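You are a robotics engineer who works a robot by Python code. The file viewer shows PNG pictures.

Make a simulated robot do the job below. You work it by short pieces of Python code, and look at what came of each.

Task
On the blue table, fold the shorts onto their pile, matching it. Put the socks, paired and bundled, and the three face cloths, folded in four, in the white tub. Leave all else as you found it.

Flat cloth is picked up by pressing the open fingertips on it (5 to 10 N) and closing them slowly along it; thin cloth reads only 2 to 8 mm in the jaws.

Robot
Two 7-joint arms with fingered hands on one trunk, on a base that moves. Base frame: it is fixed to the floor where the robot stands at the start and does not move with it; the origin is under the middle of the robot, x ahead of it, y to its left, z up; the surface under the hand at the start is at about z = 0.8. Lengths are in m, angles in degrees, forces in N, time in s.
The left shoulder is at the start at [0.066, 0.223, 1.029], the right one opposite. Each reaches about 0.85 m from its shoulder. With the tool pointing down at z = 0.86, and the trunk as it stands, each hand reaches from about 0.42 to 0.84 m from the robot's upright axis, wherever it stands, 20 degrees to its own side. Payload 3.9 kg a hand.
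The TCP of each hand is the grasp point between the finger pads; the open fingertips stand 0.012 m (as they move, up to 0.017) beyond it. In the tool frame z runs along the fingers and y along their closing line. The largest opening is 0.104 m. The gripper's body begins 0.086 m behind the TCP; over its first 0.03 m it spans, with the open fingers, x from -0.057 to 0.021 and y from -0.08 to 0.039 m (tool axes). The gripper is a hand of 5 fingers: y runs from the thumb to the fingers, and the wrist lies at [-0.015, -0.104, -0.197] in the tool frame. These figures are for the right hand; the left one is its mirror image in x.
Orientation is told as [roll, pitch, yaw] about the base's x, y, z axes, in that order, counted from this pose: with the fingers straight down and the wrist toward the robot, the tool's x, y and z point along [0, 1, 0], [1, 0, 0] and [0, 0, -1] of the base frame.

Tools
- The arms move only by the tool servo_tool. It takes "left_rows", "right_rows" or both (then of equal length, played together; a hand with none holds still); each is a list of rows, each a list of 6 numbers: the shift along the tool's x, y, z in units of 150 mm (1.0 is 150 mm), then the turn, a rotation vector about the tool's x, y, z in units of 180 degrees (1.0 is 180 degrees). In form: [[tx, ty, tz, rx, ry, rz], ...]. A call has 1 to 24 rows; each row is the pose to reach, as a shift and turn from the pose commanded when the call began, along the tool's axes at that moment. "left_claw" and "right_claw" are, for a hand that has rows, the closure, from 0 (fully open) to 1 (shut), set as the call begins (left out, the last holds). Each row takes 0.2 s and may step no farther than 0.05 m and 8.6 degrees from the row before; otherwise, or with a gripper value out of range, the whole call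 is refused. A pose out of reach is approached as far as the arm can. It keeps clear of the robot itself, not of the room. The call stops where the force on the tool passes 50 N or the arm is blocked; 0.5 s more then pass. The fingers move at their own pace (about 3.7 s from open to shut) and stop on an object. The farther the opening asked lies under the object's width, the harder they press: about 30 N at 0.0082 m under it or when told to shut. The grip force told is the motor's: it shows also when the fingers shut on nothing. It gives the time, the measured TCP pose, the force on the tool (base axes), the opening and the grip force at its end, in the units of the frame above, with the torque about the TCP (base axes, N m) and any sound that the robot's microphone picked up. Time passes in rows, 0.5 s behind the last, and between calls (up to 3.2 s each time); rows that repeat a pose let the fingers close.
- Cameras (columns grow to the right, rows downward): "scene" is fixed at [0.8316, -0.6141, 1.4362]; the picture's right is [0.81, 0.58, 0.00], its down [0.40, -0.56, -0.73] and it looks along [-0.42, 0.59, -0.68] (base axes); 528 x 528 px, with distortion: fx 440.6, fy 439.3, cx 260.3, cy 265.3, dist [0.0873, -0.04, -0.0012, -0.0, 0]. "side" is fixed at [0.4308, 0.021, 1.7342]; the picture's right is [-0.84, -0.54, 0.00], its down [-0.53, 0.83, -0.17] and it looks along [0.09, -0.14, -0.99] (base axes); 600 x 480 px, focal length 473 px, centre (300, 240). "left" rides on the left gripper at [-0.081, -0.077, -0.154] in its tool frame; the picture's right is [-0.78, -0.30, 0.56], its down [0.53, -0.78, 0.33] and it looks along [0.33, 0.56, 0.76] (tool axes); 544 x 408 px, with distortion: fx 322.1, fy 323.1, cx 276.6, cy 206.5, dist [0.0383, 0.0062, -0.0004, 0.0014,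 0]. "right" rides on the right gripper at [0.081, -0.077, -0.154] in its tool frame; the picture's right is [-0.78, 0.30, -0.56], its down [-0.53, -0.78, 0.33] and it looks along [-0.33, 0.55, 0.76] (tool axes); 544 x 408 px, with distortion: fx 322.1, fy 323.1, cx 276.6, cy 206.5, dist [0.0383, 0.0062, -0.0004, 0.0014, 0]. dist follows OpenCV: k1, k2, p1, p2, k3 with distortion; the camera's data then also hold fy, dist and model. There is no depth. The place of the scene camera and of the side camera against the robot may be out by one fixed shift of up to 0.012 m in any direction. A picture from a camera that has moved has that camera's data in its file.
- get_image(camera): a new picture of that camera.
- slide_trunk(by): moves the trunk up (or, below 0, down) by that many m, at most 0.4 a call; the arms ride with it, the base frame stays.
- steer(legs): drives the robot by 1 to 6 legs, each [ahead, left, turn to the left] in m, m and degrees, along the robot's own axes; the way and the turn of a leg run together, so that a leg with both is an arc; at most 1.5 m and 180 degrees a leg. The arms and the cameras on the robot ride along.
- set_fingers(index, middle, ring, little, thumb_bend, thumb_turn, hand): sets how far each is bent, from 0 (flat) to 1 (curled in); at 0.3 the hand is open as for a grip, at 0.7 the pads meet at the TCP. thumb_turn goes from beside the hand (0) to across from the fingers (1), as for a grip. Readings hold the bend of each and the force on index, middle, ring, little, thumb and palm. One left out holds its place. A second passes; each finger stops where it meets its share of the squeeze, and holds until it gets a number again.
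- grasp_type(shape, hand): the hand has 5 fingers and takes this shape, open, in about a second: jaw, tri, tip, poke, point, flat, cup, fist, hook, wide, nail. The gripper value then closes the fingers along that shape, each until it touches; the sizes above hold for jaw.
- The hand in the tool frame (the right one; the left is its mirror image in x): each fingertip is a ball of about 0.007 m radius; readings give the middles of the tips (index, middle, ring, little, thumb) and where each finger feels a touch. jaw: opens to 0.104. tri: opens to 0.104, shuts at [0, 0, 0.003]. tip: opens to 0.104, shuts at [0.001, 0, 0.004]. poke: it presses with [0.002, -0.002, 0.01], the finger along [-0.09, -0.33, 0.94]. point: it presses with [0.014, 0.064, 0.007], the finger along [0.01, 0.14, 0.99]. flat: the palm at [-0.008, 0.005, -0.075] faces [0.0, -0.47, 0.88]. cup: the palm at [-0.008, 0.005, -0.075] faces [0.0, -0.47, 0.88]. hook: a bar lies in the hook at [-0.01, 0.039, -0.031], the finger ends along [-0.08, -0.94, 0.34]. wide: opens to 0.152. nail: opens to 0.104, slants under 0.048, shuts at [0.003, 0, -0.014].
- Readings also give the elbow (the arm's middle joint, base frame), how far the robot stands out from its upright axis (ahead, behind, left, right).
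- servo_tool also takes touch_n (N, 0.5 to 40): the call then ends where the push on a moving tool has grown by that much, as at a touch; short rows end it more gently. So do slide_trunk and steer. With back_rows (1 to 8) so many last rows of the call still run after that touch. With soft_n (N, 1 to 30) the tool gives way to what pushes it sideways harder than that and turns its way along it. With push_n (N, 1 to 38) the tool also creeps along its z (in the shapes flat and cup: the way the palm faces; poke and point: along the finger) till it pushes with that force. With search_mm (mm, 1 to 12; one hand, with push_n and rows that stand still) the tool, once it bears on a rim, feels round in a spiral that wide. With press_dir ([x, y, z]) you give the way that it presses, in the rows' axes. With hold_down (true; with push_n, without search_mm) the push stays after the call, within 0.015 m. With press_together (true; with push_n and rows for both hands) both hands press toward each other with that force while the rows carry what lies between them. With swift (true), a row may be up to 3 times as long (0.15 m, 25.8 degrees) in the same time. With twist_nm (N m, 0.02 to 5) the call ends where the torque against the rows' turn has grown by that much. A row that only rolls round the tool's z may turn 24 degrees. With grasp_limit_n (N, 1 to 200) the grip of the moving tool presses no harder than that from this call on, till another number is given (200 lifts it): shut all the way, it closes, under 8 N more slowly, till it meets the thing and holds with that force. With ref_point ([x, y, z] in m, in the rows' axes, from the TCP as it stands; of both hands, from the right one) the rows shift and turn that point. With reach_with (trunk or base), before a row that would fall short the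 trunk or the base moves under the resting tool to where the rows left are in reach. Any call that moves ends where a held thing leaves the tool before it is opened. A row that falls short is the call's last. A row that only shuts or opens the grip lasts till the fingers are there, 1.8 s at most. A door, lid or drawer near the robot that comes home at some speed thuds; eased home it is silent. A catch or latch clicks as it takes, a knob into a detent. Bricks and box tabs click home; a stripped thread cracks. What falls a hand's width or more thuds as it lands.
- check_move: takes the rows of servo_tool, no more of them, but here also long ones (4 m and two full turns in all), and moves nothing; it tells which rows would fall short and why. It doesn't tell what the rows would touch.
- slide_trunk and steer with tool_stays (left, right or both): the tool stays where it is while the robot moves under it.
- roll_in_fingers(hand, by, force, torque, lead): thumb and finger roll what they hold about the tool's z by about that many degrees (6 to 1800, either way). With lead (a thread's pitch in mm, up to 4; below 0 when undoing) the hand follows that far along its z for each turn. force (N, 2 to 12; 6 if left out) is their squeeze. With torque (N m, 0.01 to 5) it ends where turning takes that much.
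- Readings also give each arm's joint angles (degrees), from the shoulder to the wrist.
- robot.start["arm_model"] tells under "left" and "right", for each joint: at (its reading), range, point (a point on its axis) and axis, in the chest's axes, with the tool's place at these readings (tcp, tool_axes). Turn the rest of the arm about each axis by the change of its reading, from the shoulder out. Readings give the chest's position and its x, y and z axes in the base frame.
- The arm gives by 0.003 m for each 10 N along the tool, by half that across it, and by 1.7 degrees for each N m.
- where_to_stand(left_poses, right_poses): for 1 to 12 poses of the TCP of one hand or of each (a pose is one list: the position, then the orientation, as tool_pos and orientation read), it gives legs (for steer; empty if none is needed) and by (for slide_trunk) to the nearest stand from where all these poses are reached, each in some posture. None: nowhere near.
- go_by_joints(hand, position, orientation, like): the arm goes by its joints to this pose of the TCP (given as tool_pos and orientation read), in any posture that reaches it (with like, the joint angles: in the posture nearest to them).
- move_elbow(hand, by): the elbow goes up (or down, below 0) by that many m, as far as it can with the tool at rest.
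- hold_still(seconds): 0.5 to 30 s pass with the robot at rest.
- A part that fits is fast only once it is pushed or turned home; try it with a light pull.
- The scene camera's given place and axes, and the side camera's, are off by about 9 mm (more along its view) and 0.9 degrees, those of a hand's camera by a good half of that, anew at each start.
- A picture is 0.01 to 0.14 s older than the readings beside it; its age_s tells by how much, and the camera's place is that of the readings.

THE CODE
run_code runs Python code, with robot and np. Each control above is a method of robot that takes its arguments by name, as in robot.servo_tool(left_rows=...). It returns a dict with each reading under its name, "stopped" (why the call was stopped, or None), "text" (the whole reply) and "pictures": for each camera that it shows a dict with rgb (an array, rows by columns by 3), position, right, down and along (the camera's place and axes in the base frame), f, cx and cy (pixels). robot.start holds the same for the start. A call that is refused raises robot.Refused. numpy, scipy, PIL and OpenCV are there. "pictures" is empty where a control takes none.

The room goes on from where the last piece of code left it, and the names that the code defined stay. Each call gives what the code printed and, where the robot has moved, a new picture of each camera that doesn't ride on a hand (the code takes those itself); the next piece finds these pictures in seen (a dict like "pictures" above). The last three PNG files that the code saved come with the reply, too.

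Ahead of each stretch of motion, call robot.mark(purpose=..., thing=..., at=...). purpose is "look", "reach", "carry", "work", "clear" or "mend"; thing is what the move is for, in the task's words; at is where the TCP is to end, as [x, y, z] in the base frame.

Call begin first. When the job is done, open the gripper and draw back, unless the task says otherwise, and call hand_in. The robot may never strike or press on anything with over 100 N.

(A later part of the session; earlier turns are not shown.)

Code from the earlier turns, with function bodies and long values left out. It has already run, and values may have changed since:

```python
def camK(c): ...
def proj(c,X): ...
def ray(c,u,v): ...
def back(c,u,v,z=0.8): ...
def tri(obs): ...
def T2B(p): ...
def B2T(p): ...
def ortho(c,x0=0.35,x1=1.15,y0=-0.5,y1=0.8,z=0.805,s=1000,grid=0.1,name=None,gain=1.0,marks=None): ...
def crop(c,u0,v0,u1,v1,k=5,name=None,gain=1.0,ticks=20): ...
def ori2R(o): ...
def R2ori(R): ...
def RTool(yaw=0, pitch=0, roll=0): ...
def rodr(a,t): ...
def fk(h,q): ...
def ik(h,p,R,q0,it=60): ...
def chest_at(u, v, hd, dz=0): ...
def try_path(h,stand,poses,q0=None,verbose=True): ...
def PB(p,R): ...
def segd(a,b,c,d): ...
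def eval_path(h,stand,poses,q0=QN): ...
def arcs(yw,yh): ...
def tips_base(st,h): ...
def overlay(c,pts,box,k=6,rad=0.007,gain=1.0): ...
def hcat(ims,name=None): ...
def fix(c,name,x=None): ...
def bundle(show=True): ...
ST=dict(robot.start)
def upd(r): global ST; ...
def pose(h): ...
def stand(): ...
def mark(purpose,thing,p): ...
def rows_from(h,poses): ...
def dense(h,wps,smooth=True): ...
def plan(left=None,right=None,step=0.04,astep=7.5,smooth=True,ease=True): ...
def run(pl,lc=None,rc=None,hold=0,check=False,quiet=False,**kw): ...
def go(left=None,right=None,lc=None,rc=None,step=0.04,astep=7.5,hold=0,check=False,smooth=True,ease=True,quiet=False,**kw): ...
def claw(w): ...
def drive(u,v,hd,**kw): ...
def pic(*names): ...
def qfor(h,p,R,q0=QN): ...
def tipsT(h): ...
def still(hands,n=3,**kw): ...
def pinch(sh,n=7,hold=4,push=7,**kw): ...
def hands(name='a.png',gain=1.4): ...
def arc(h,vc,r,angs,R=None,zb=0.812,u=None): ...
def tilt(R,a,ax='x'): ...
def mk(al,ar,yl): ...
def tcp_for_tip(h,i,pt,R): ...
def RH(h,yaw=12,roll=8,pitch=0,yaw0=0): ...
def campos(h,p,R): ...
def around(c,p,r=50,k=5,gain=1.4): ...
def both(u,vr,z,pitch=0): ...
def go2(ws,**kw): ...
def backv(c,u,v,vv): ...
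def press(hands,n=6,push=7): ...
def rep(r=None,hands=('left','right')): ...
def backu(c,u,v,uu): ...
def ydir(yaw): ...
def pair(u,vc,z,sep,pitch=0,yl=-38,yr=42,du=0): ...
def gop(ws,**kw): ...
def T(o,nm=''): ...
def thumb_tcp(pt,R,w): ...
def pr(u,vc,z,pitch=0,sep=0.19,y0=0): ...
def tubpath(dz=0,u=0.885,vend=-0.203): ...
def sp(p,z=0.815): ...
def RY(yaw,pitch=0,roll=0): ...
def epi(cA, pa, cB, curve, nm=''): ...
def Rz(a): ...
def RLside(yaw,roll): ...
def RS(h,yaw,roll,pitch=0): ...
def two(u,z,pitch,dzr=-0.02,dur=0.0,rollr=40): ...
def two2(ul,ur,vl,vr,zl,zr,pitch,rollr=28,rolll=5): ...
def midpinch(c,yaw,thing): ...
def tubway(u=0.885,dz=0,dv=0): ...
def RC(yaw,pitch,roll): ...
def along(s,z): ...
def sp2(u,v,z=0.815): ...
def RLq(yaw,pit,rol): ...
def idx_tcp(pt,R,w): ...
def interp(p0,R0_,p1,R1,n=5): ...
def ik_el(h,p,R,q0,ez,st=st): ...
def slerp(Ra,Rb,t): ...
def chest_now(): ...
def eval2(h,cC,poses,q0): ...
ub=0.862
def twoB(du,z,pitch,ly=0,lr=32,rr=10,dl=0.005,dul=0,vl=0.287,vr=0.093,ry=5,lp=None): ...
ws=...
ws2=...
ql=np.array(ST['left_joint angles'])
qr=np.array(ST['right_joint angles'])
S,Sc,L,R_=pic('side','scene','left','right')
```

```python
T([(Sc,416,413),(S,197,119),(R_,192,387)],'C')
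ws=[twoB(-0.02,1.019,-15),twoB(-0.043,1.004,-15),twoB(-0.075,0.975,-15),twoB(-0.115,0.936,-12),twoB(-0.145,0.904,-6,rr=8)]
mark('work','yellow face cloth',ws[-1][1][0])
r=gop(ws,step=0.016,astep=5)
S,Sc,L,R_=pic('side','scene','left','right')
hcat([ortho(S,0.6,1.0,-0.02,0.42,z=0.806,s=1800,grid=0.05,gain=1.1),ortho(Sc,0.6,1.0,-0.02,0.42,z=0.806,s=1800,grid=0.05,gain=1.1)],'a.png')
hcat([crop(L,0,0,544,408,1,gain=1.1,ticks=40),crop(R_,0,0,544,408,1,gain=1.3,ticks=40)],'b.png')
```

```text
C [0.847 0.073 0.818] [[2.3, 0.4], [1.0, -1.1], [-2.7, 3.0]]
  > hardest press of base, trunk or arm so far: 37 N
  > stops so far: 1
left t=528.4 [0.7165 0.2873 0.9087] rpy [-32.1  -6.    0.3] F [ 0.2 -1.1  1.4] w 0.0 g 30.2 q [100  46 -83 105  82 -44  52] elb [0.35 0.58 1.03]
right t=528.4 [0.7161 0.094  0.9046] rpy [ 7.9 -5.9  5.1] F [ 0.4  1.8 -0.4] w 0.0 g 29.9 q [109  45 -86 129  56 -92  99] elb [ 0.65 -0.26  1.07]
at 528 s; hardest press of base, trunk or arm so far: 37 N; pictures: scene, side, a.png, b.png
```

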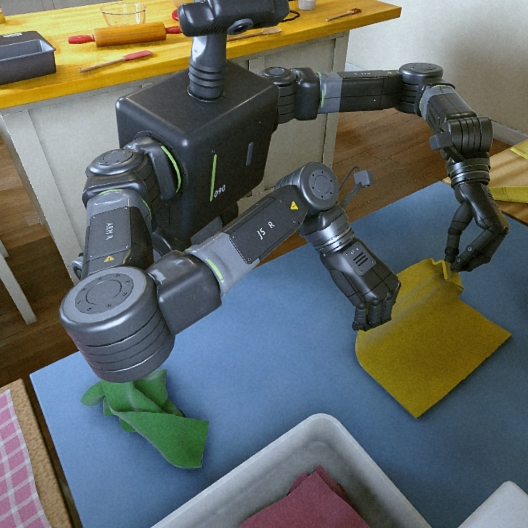

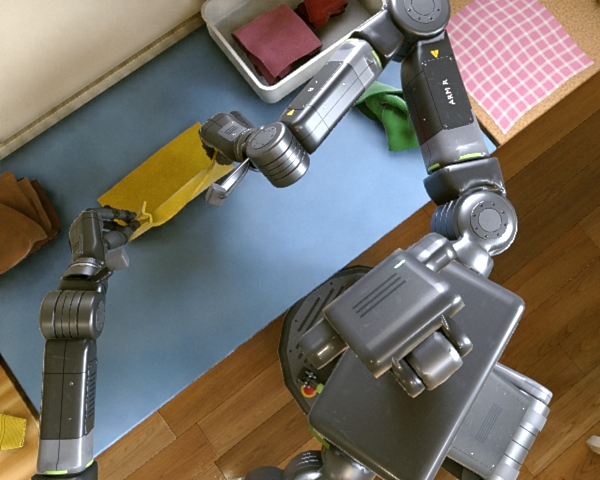

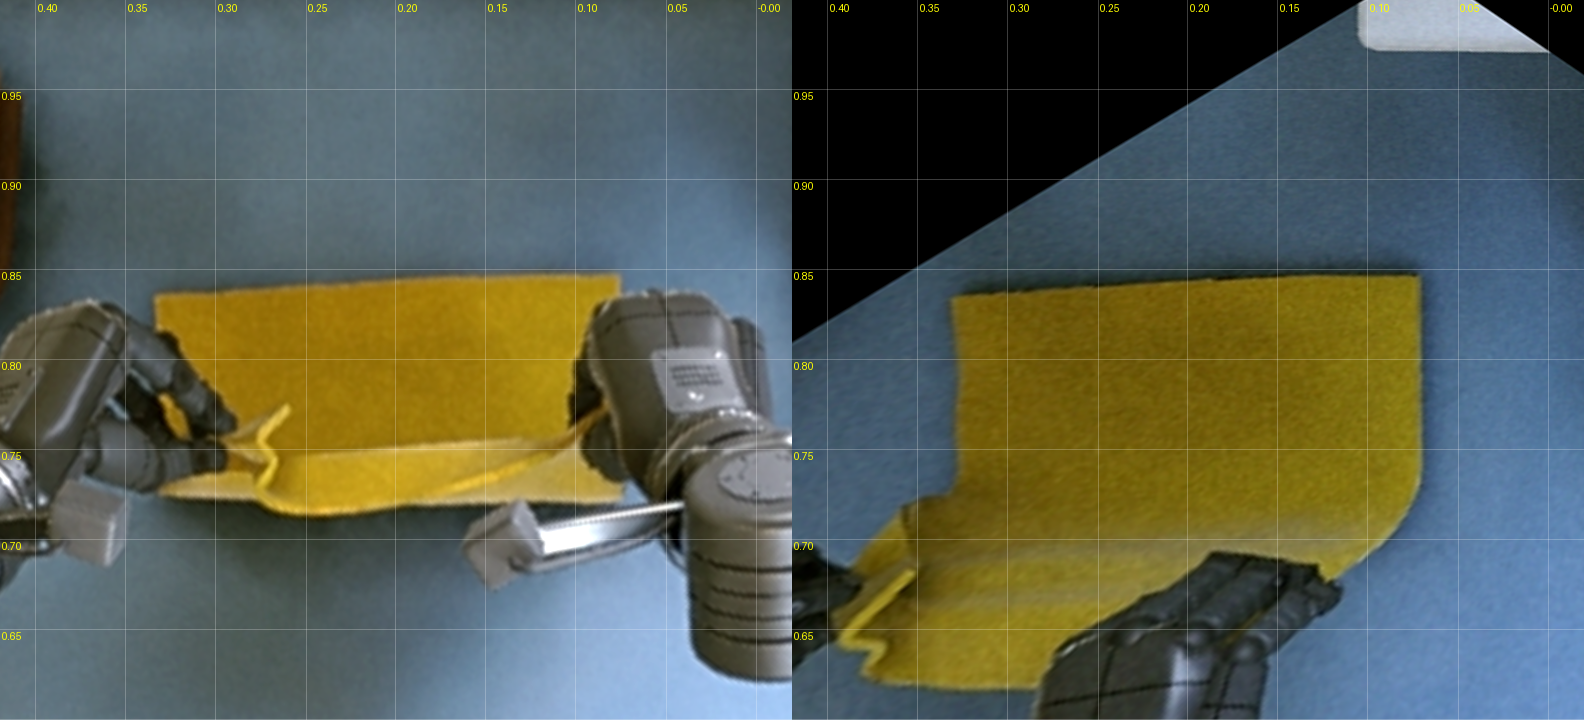

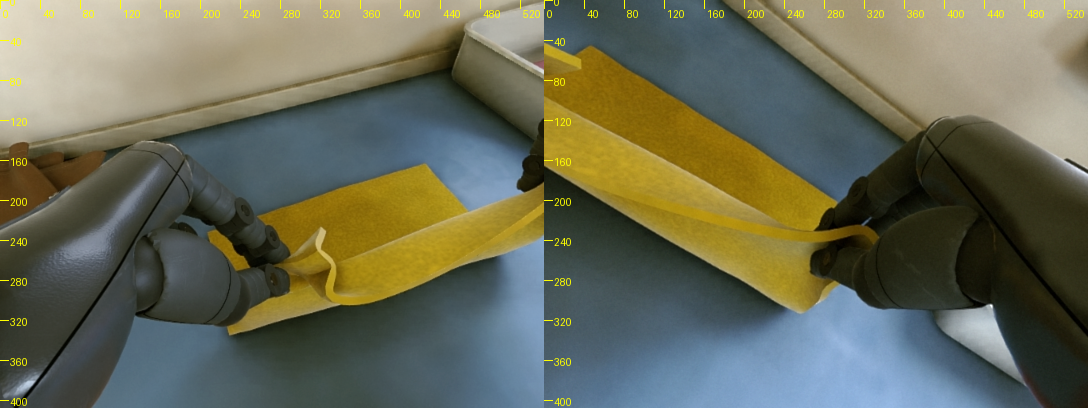

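```python
ub=0.847
kw=dict(vl=0.291,vr=0.097)
ws2=[twoB(-0.112,0.897,6,ly=6,lr=27,rr=6,lp=0,dul=-0.004,**kw),twoB(-0.094,0.875,15,ly=14,lr=21,rr=5,lp=4,dul=-0.002,dl=0.002,ry=3,**kw),twoB(-0.070,0.838,25,ly=24,lr=12,rr=4,lp=5,dl=-0.003,dul=0.002,ry=1,**kw)]
gop(ws2,check=True)
mark('work','yellow face cloth',ws2[-1][1][0])
r=gop(ws2,step=0.012,astep=4)
S,Sc,L,R_=pic('side','scene','left','right')
hcat([ortho(S,0.62,0.92,-0.02,0.42,z=0.81,s=2000,grid=0.05,gain=1.1),ortho(Sc,0.62,0.92,-0.02,0.42,z=0.81,s=2000,grid=0.05,gain=1.1)],'a.png')
crop(R_,0,0,544,408,2,name='b.png',gain=1.3,ticks=40)
crop(L,0,0,544,408,2,name='c.png',gain=1.1,ticks=40)
```

```text
every row is in reach
left fingertips at the last pose, as now bent (base frame): [[0.836, 0.003, 0.831], [0.835, 0.017, 0.83], [0.83, 0.037, 0.829], [0.831, 0.055, 0.838], [0.823, 0.009, 0.832]]
right fingertips at the last pose, as now bent (base frame): [[0.771, -0.166, 0.831], [0.758, -0.183, 0.833], [0.754, -0.197, 0.835], [0.756, -0.215, 0.846], [0.761, -0.169, 0.836]]
  > hardest press of base, trunk or arm so far: 37 N
  > stops so far: 1
left t=531.3 [0.7796 0.2905 0.8352] rpy [-12.    4.9  23.7] F [ 0.1 -1.4  1.1] w 0.0 g 29.5 q [106  24 -96  89  66 -66  79] elb [0.44 0.5  1.05]
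right t=531.3 [0.7768 0.0965 0.8379] rpy [ 4.1 25.1  0.7] F [ 0.2  2.2 -0.1] w 0.0 g 29.9 q [102  38 -86  93  80 -88  76] elb [ 0.66 -0.22  1.04]
at 531 s; hardest press of base, trunk or arm so far: 37 N; pictures: scene, side, a.png, b.png, c.png
```

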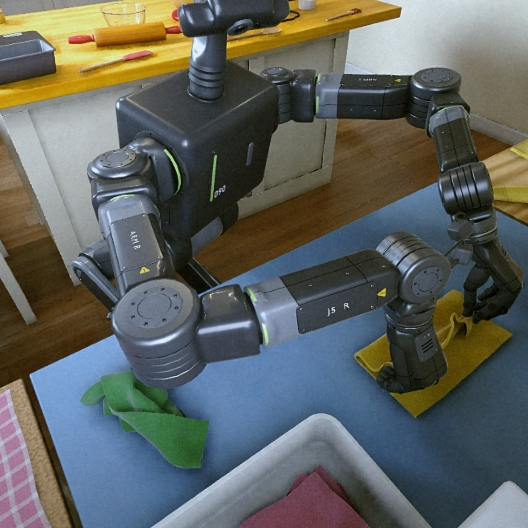

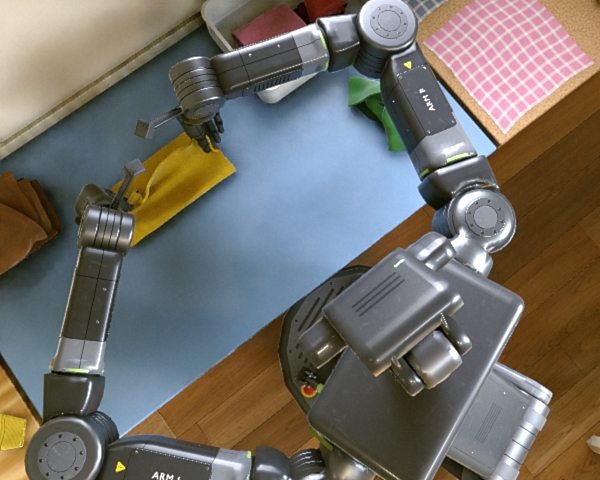

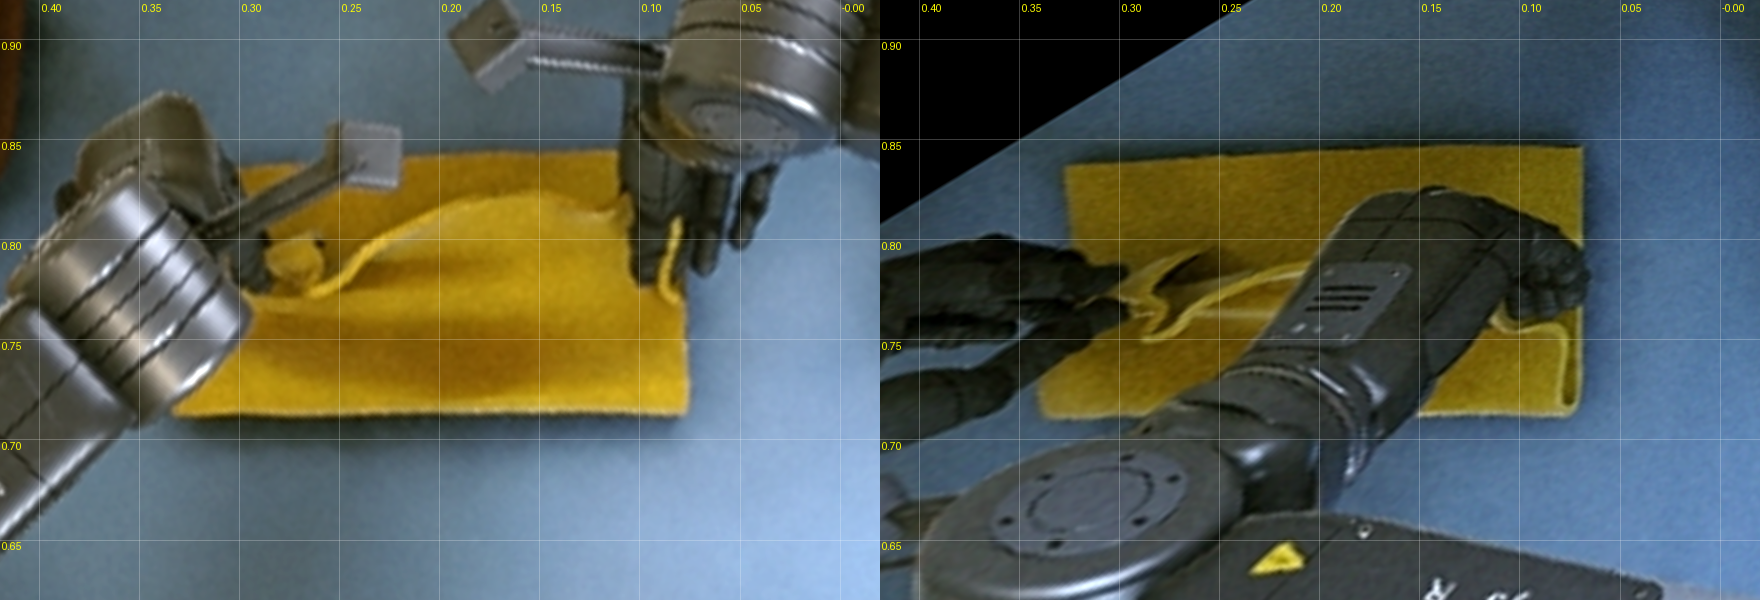

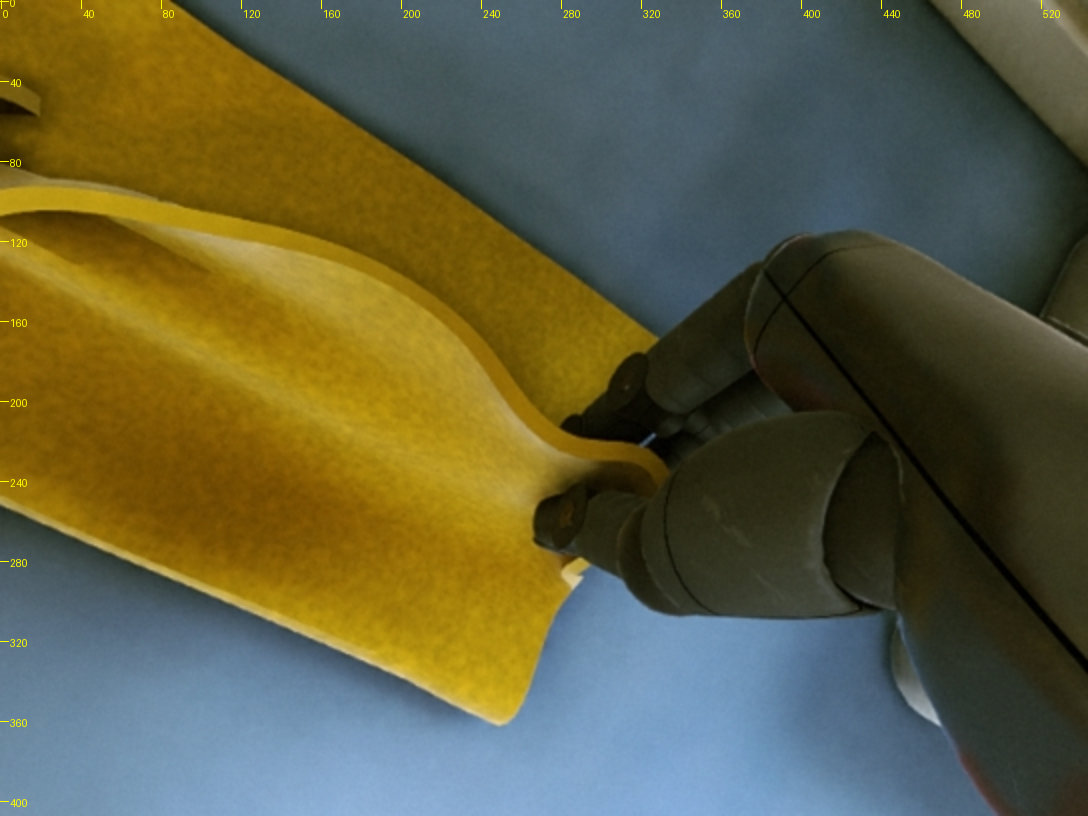

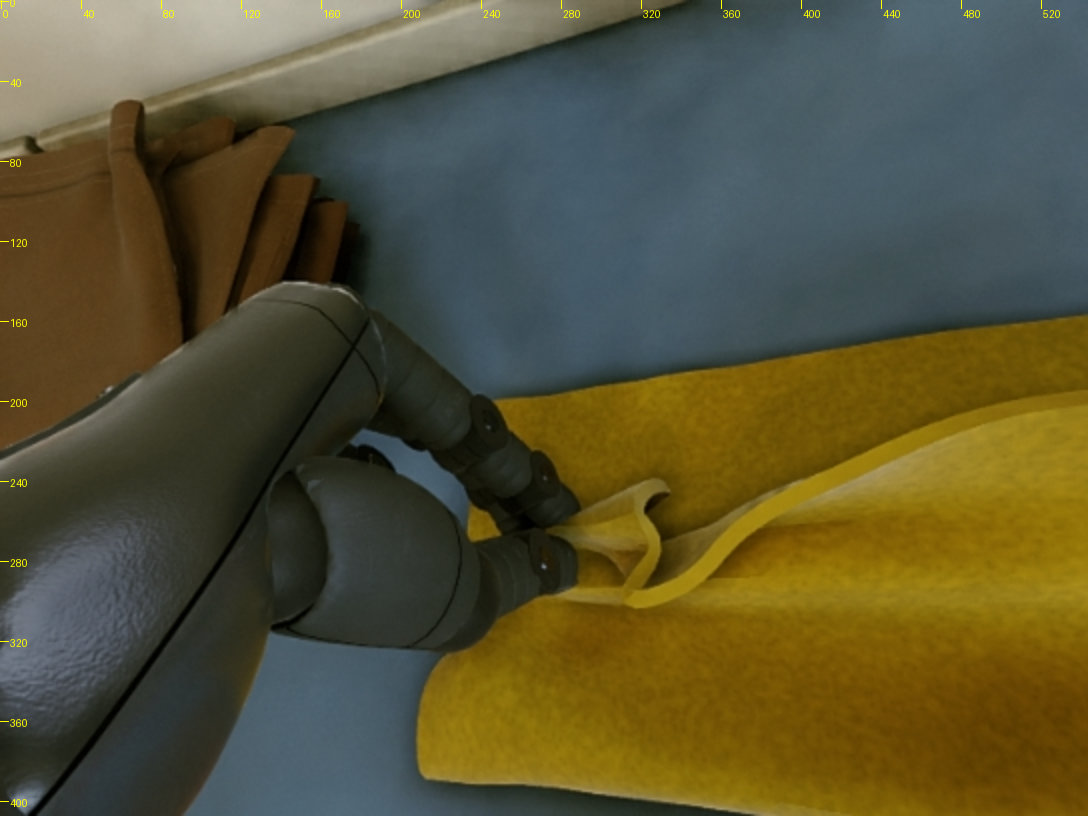

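```python
pl0,Rl0=pose('left');pr0,Rr0=pose('right')
mark('work','yellow face cloth',pr0+np.array([0.011,0,0.002]))
go(right=[(pr0+np.array([0.011,0,0.002]),Rr0)],step=0.006,quiet=True)
pr0,Rr0=pose('right')
mark('clear','yellow face cloth',pr0+np.array([0.07,0,0.09]))
go(left=[(pl0+np.array([0,0,0.003]),Rl0)],right=[(pr0+np.array([0.002,0,0.004]),Rr0)],lc=claw(0.04),rc=claw(0.04),hold=5,quiet=True)
Rl2=RS('left',15,12,0);Rr2=RS('right',5,6,12)
r=gop([((pl0+[0.02,0.006,0.006],Rl0),(pr0+[0.03,0,0.006],Rr0)),((pl0+[0.045,0.015,0.03],Rl0),(pr0+[0.068,0,0.025],Rr0)),((pl0+[0.04,0.04,0.10],Rl2),(pr0+[0.07,-0.02,0.10],Rr2))],step=0.02)
```

```text
> hardest press of base, trunk or arm so far: 37 N
  > stops so far: 1
left t=536.1 [0.8191 0.3307 0.935 ] rpy [-12.1   0.3  15.2] F [ 0.1 -0.4  0.4] w 0.0399 g 0.0 q [112  25 -90  77  77 -64  55] elb [0.44 0.5  1.09]
right t=536.1 [0.8578 0.0763 0.9405] rpy [ 6.2 12.2  5.1] F [ 0.7  0.7 -0.1] w 0.041 g 0.2 q [111  39 -83  84  78 -86  61] elb [ 0.66 -0.22  1.08]
at 536 s; hardest press of base, trunk or arm so far: 37 N; pictures: scene, side
```

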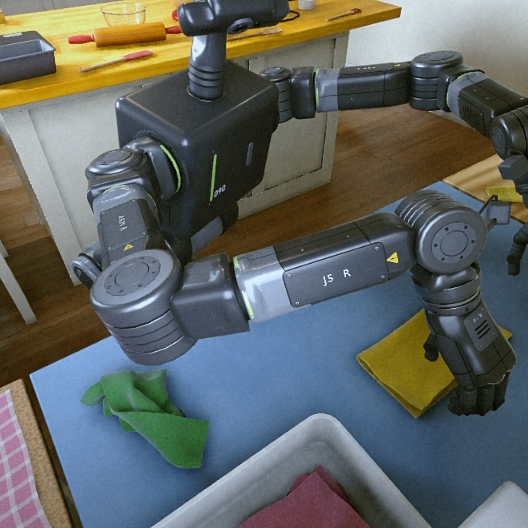

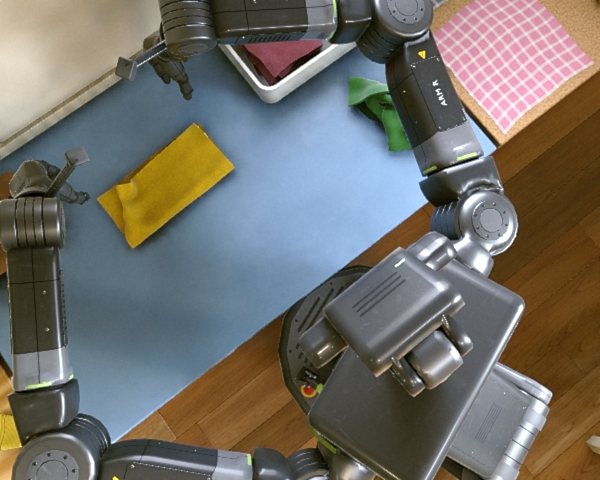

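```python
S,Sc,L,R_=pic('side','scene','left','right')
hcat([ortho(S,0.62,0.92,-0.02,0.42,z=0.81,s=2000,grid=0.05,gain=1.1),ortho(Sc,0.62,0.92,-0.02,0.42,z=0.81,s=2000,grid=0.05,gain=1.1)],'a.png')
hcat([ortho(L,0.62,0.92,-0.02,0.42,z=0.81,s=2000,grid=0.05,gain=1.3),ortho(R_,0.62,0.92,-0.02,0.42,z=0.81,s=2000,grid=0.05,gain=1.3)],'b.png')
```

```text
at 536 s; hardest press of base, trunk or arm so far: 37 N; pictures: a.png, b.png
```

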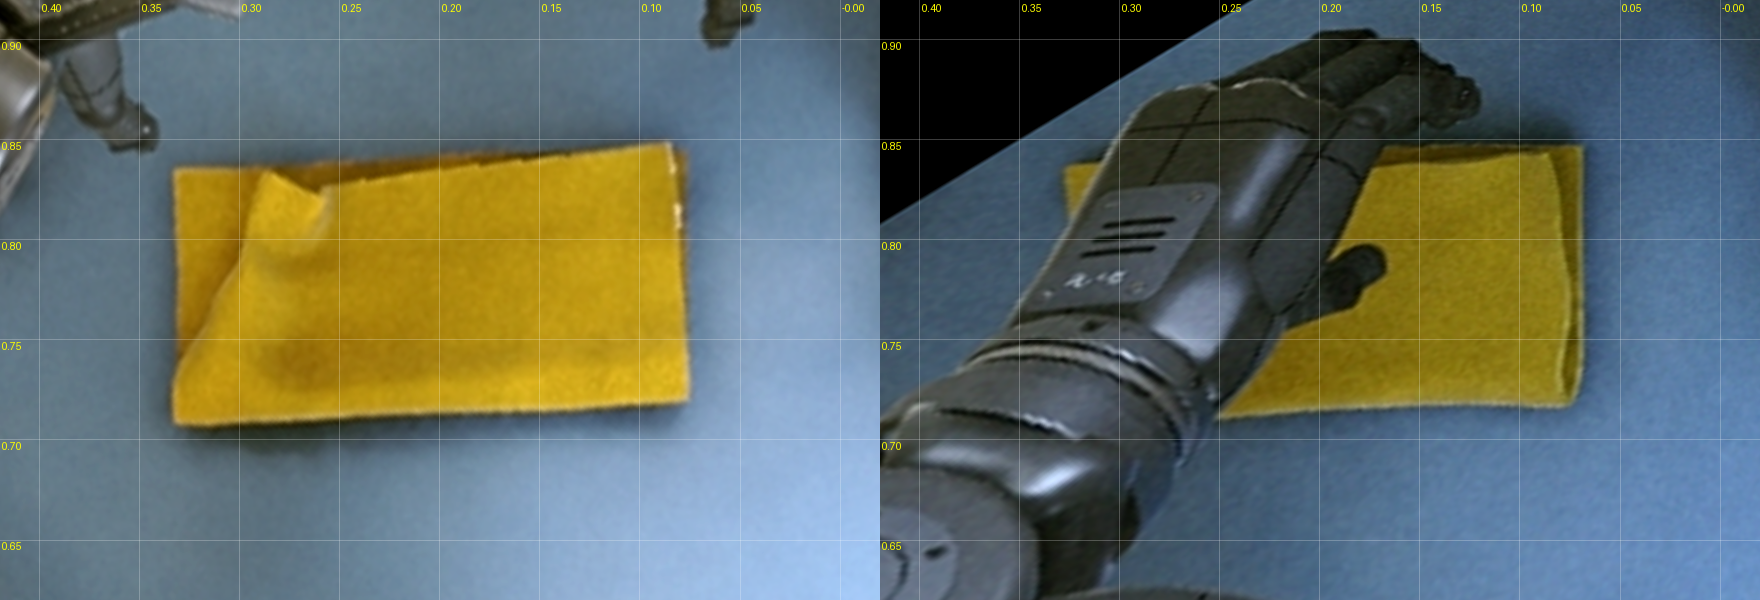

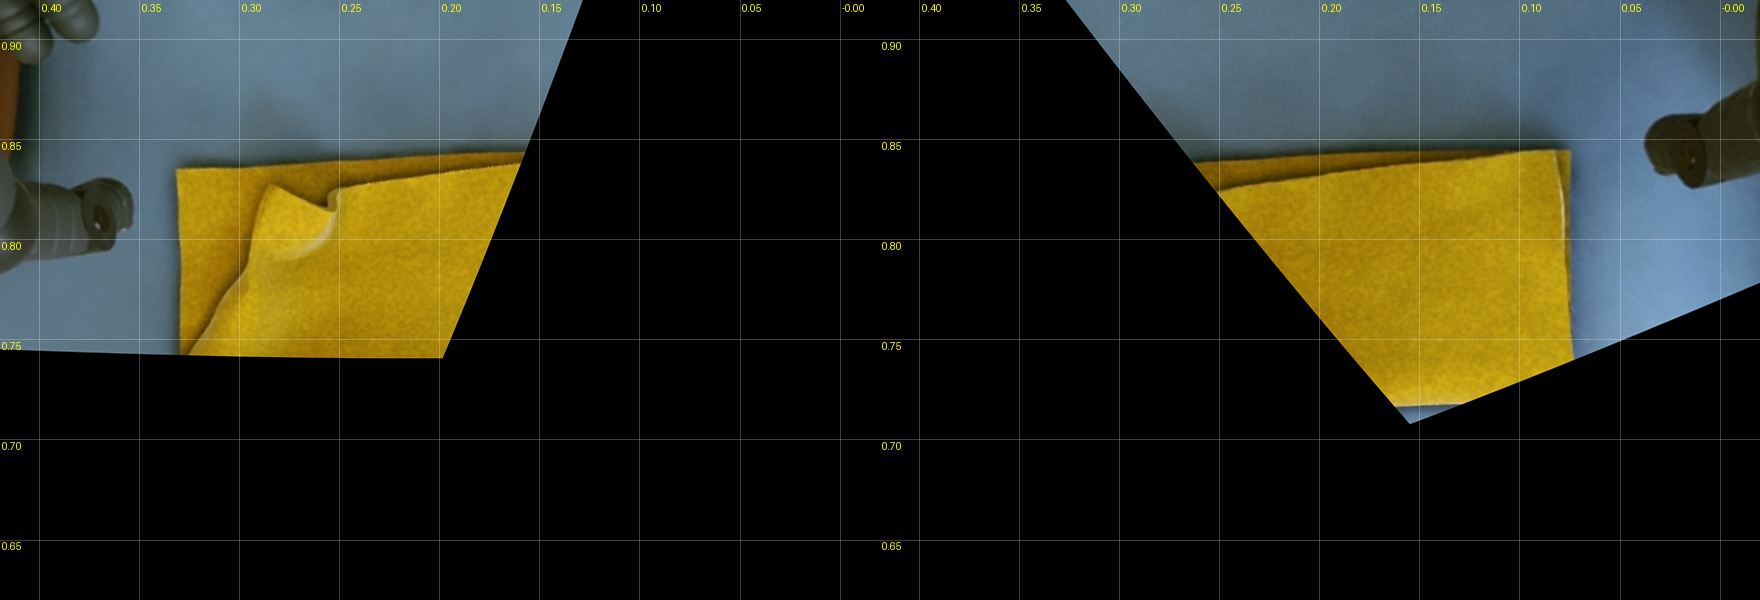

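```python
p=(0.81,0.28,0.815)
hcat([around(L,p,90,5,1.3),around(S,p,40,11,1.2)],'a.png')
```

```text
at 536 s; hardest press of base, trunk or arm so far: 37 N; pictures: a.png
```

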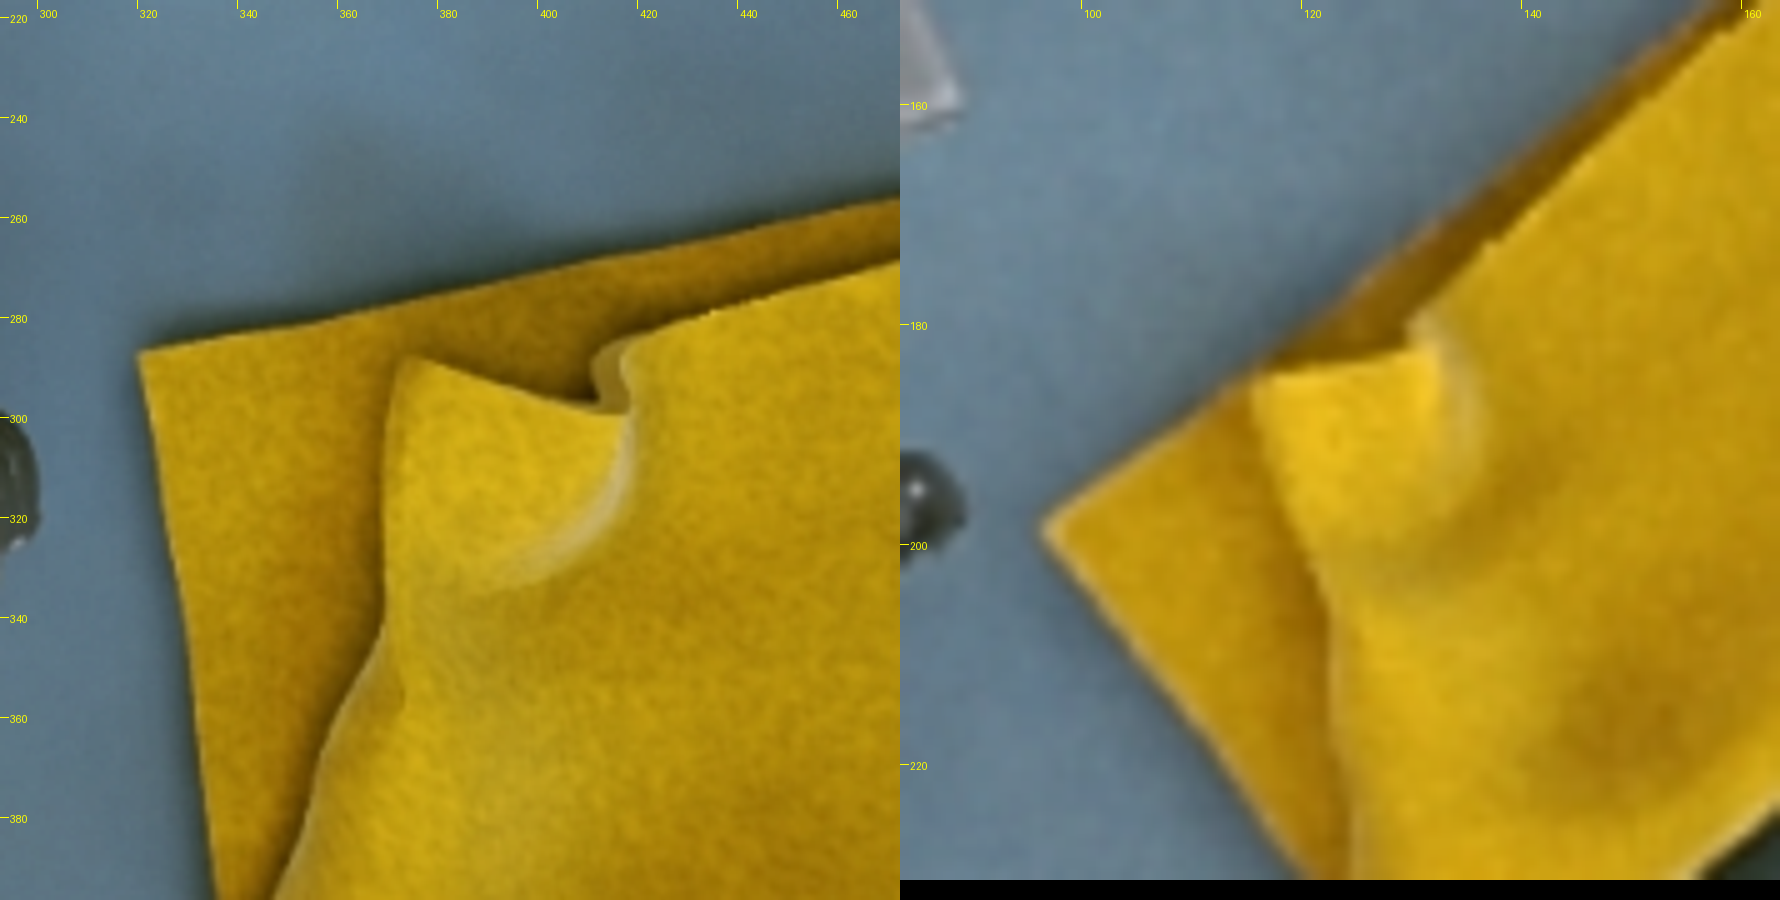

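```python
T([(L,320.5,286.5),(S,96.3,198.5)],'bottom corner')
T([(L,374,288),(S,116.3,184.8)],'ruck left top')
T([(L,418,299),(S,132,182.3)],'ruck right top')
T([(L,418,286),(S,130.5,179)],'ruck base')
T([(L,369.5,342),(S,122.5,205)],'left edge kink')
print(B2T(L['position']),B2T(R_['position']))
hcat([around(Sc,(0.8,0.2,0.81),70,6,1.3),crop(R_,0,100,300,408,3,gain=1.3)],'a.png')
```

```text
bottom corner [0.837 0.333 0.805] [[-0.7, -0.1], [0.3, -0.1]]
ruck left top [0.821 0.282 0.838] [[0.4, -0.1], [-0.1, 0.1]]
ruck right top [0.809 0.254 0.834] [[-1.2, 0.9], [0.3, -0.5]]
ruck base [0.819 0.252 0.83 ] [[-2.0, 1.7], [0.4, -0.9]]
left edge kink [0.784 0.295 0.829] [[-1.2, 0.2], [0.4, -0.3]]
[0.75741585 0.26237277 1.10275065] [0.81034481 0.13211262 1.1005665 ]
at 536 s; hardest press of base, trunk or arm so far: 37 N; pictures: a.png
```

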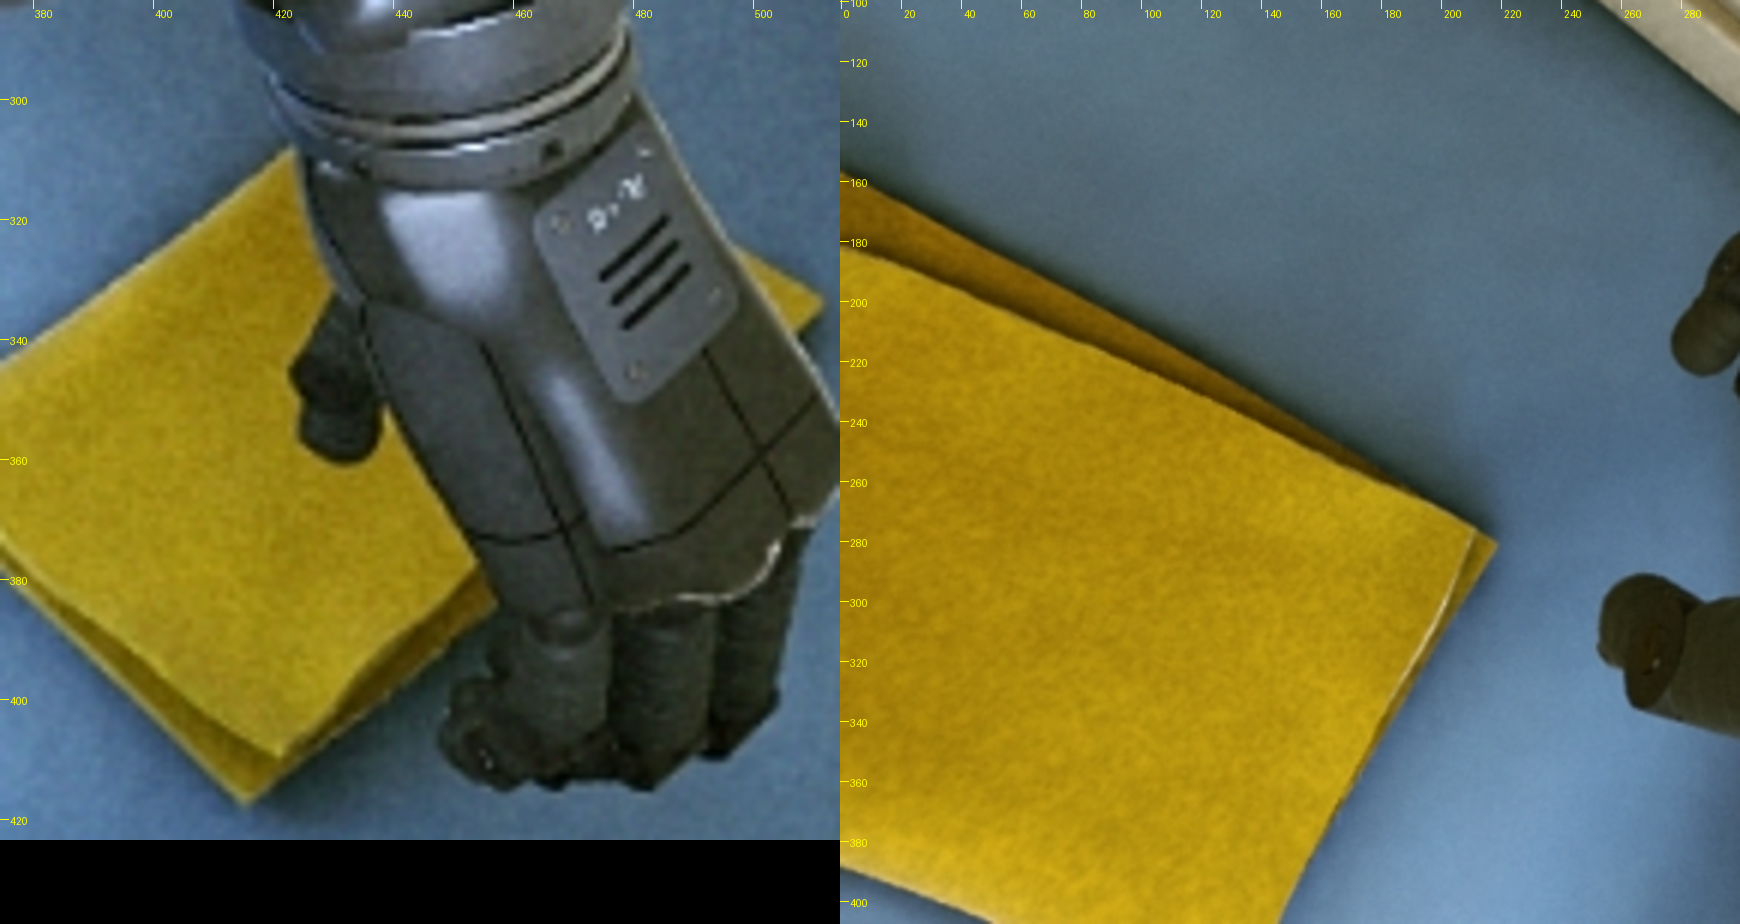

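```python
Rk=RTool(65)
K=np.array([0.802,0.271,0.824])
wl=[((0.805,0.40,0.95),RS('left',-40,10,0))]
wr=[((0.80,0.235,0.885),Rk)]
ql=np.array(ST['left_joint angles']);qr=np.array(ST['right_joint angles'])
print(eval2('left',chest_now(),[pose('left')]+wl,ql)[0],eval2('right',chest_now(),[pose('right')]+wr+[(K,Rk),((0.805,0.28,0.855),RTool(65,-50))],qr)[0])
mark('mend','yellow face cloth',K)
go(left=wl,right=wr,rc=claw(0.052),step=0.03)
S,Sc,L,R_=pic('side','scene','left','right')
p=(0.81,0.28,0.815)
hcat([around(L,p,90,5,1.3),around(R_,p,110,4,1.3)],'a.png')
hcat([around(S,p,50,8,1.3),around(Sc,p,50,8,1.3)],'b.png')
```

```text
17.05998321483279 29.925870161861383
  > hardest press of base, trunk or arm so far: 37 N
  > stops so far: 1
left t=539.0 [0.8051 0.4001 0.9506] rpy [ -9.7  -0.1 -39.9] F [ 0.2 -0.2  0.7] w 0.0399 g 0.0 q [106  19 -72  39 108 -82 -36] elb [0.46 0.48 1.06]
right t=539.0 [0.7999 0.2355 0.8841] rpy [-0.2  0.1 64.8] F [ 0.4  0.7 -0.2] w 0.0513 g 0.1 q [101  26 -81  83  81 -63  13] elb [ 0.67 -0.15  1.03]
at 539 s; hardest press of base, trunk or arm so far: 37 N; pictures: scene, side, a.png, b.png
```

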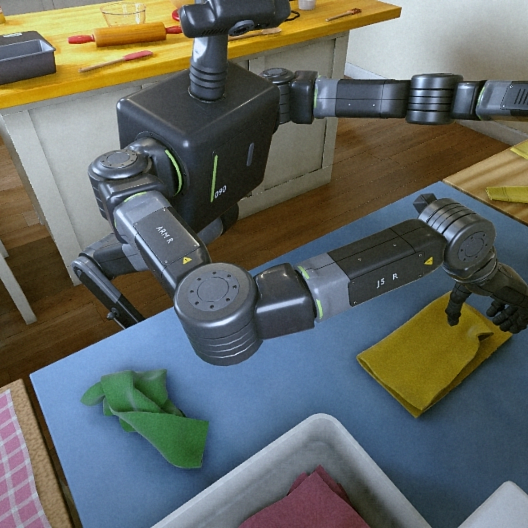

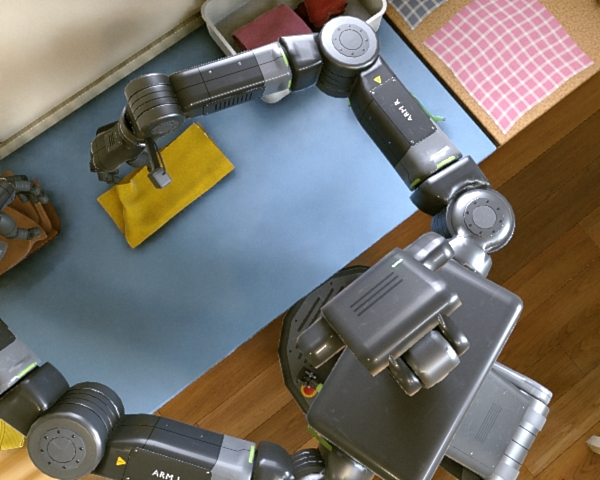

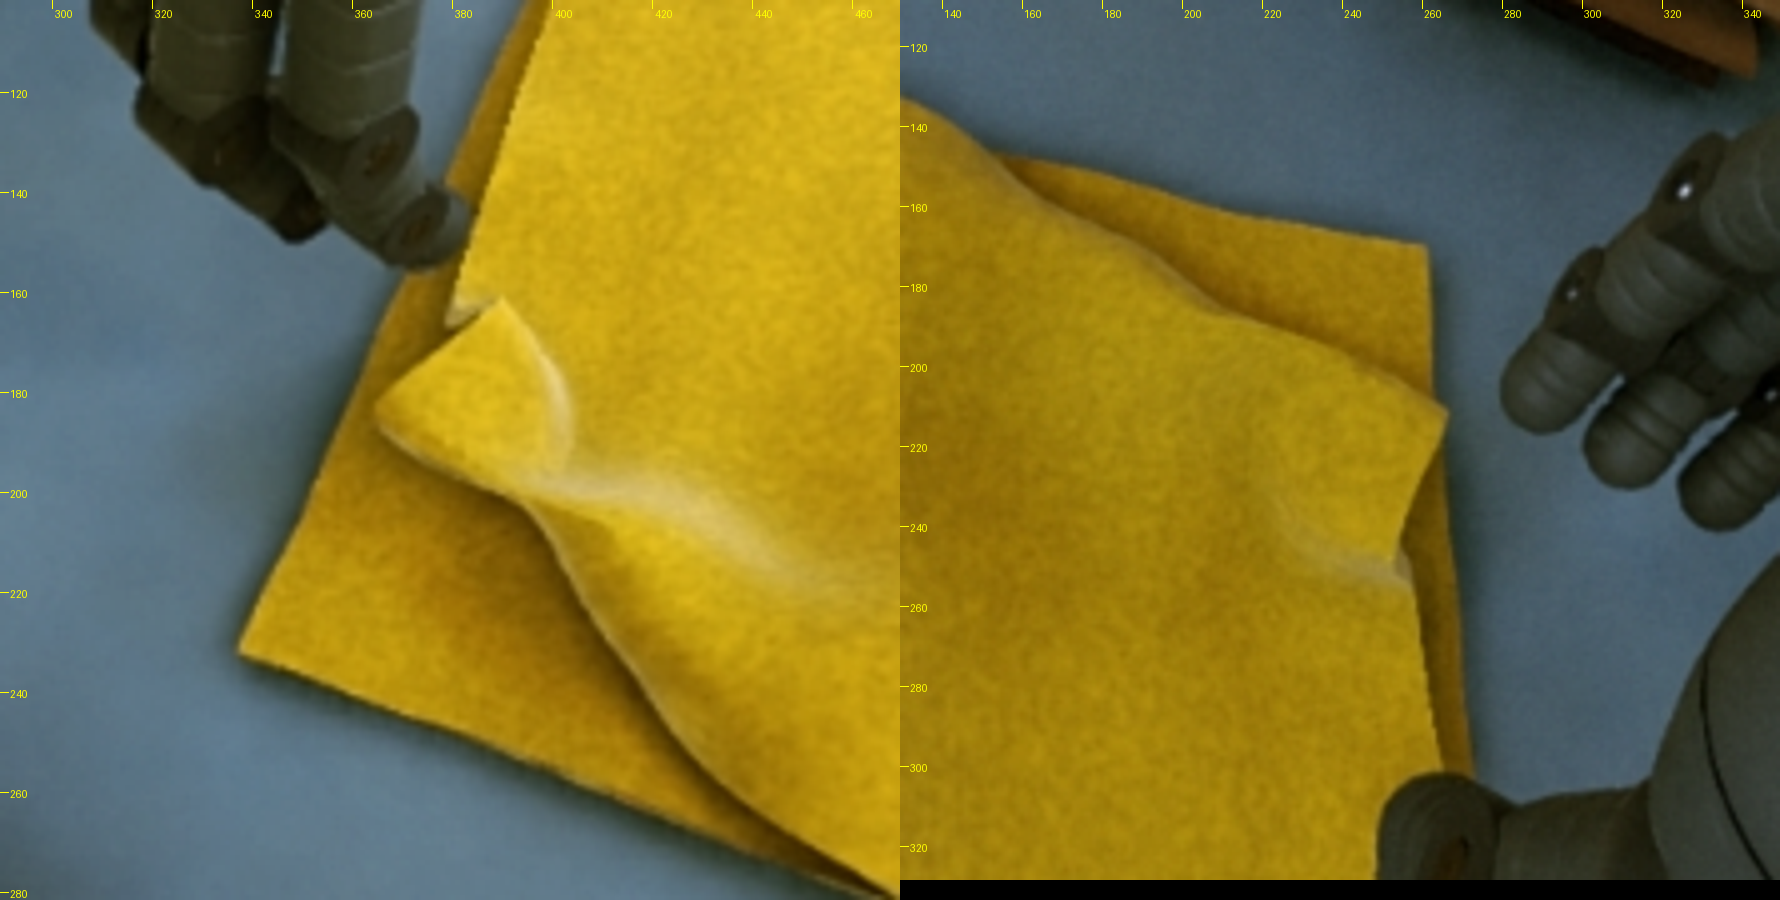

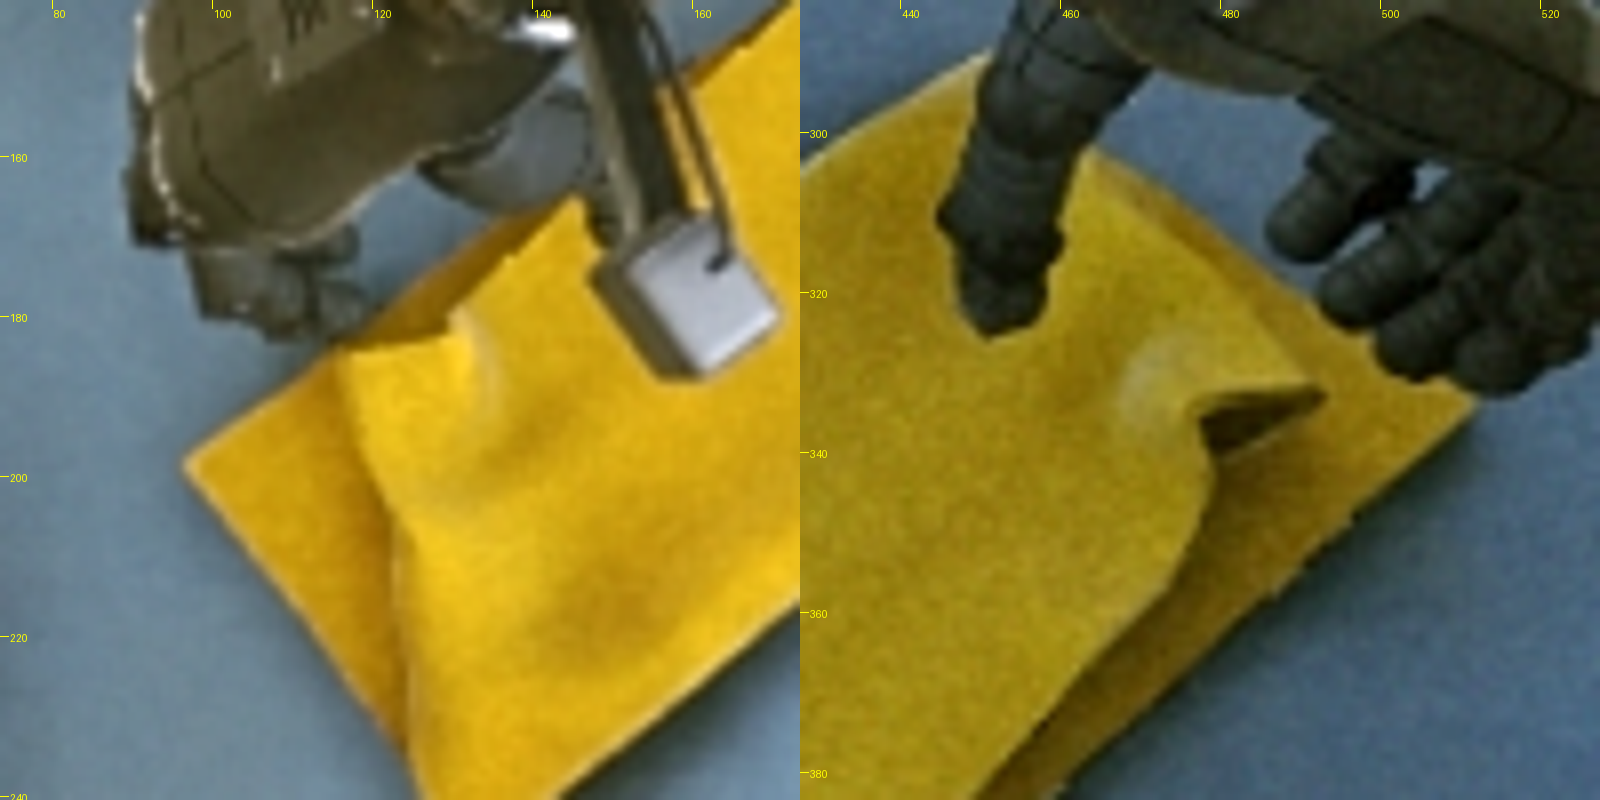

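```python
K=np.array([0.796,0.249,0.8255])
mark('mend','yellow face cloth',K)
go(right=[((0.797,0.247,0.855),Rk),(K,Rk)],rc=claw(0.038),step=0.015)
pinch({'right':(0,0,0)},n=1,hold=1,push=0)
mark('mend','yellow face cloth',(0.787,0.257,0.875))
go(right=[((0.793,0.251,0.852),RTool(68,-10)),((0.786,0.258,0.877),RTool(72,-32))],step=0.012,astep=5)
S,Sc,L,R_=pic('side','scene','left','right')
p=(0.80,0.28,0.835)
hcat([around(L,p,110,4,1.3),around(R_,p,130,3,1.3)],'a.png')
hcat([around(S,p,60,7,1.3),around(Sc,p,60,7,1.3)],'b.png')
```

```text
> hardest press of base, trunk or arm so far: 37 N
  > stops so far: 1
right t=540.5 [0.7963 0.2491 0.8255] rpy [-0.2  0.1 65.3] F [0.5 0.9 0.1] w 0.0365 g 0.0 q [ 96  25 -84  82  77 -57  14] elb [ 0.67 -0.14  1.01]
  > hardest press of base, trunk or arm so far: 37 N
  > stops so far: 1
right t=542.4 [0.7964 0.2492 0.8256] rpy [-0.2  0.2 65.3] F [0.6 0.8 0.1] w 0.0 g 21.2 q [ 96  25 -84  82  77 -57  14] elb [ 0.67 -0.14  1.01]
  > hardest press of base, trunk or arm so far: 37 N
  > stops so far: 1
right t=544.6 [0.7859 0.2573 0.8774] rpy [  0.3 -32.3  71.6] F [ 0.4  0.5 -0.5] w 0.0 g 2.9 q [ 85  38 -76  99  66 -27  13] elb [ 0.65 -0.22  0.96]
at 545 s; hardest press of base, trunk or arm so far: 37 N; pictures: scene, side, a.png, b.png
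```

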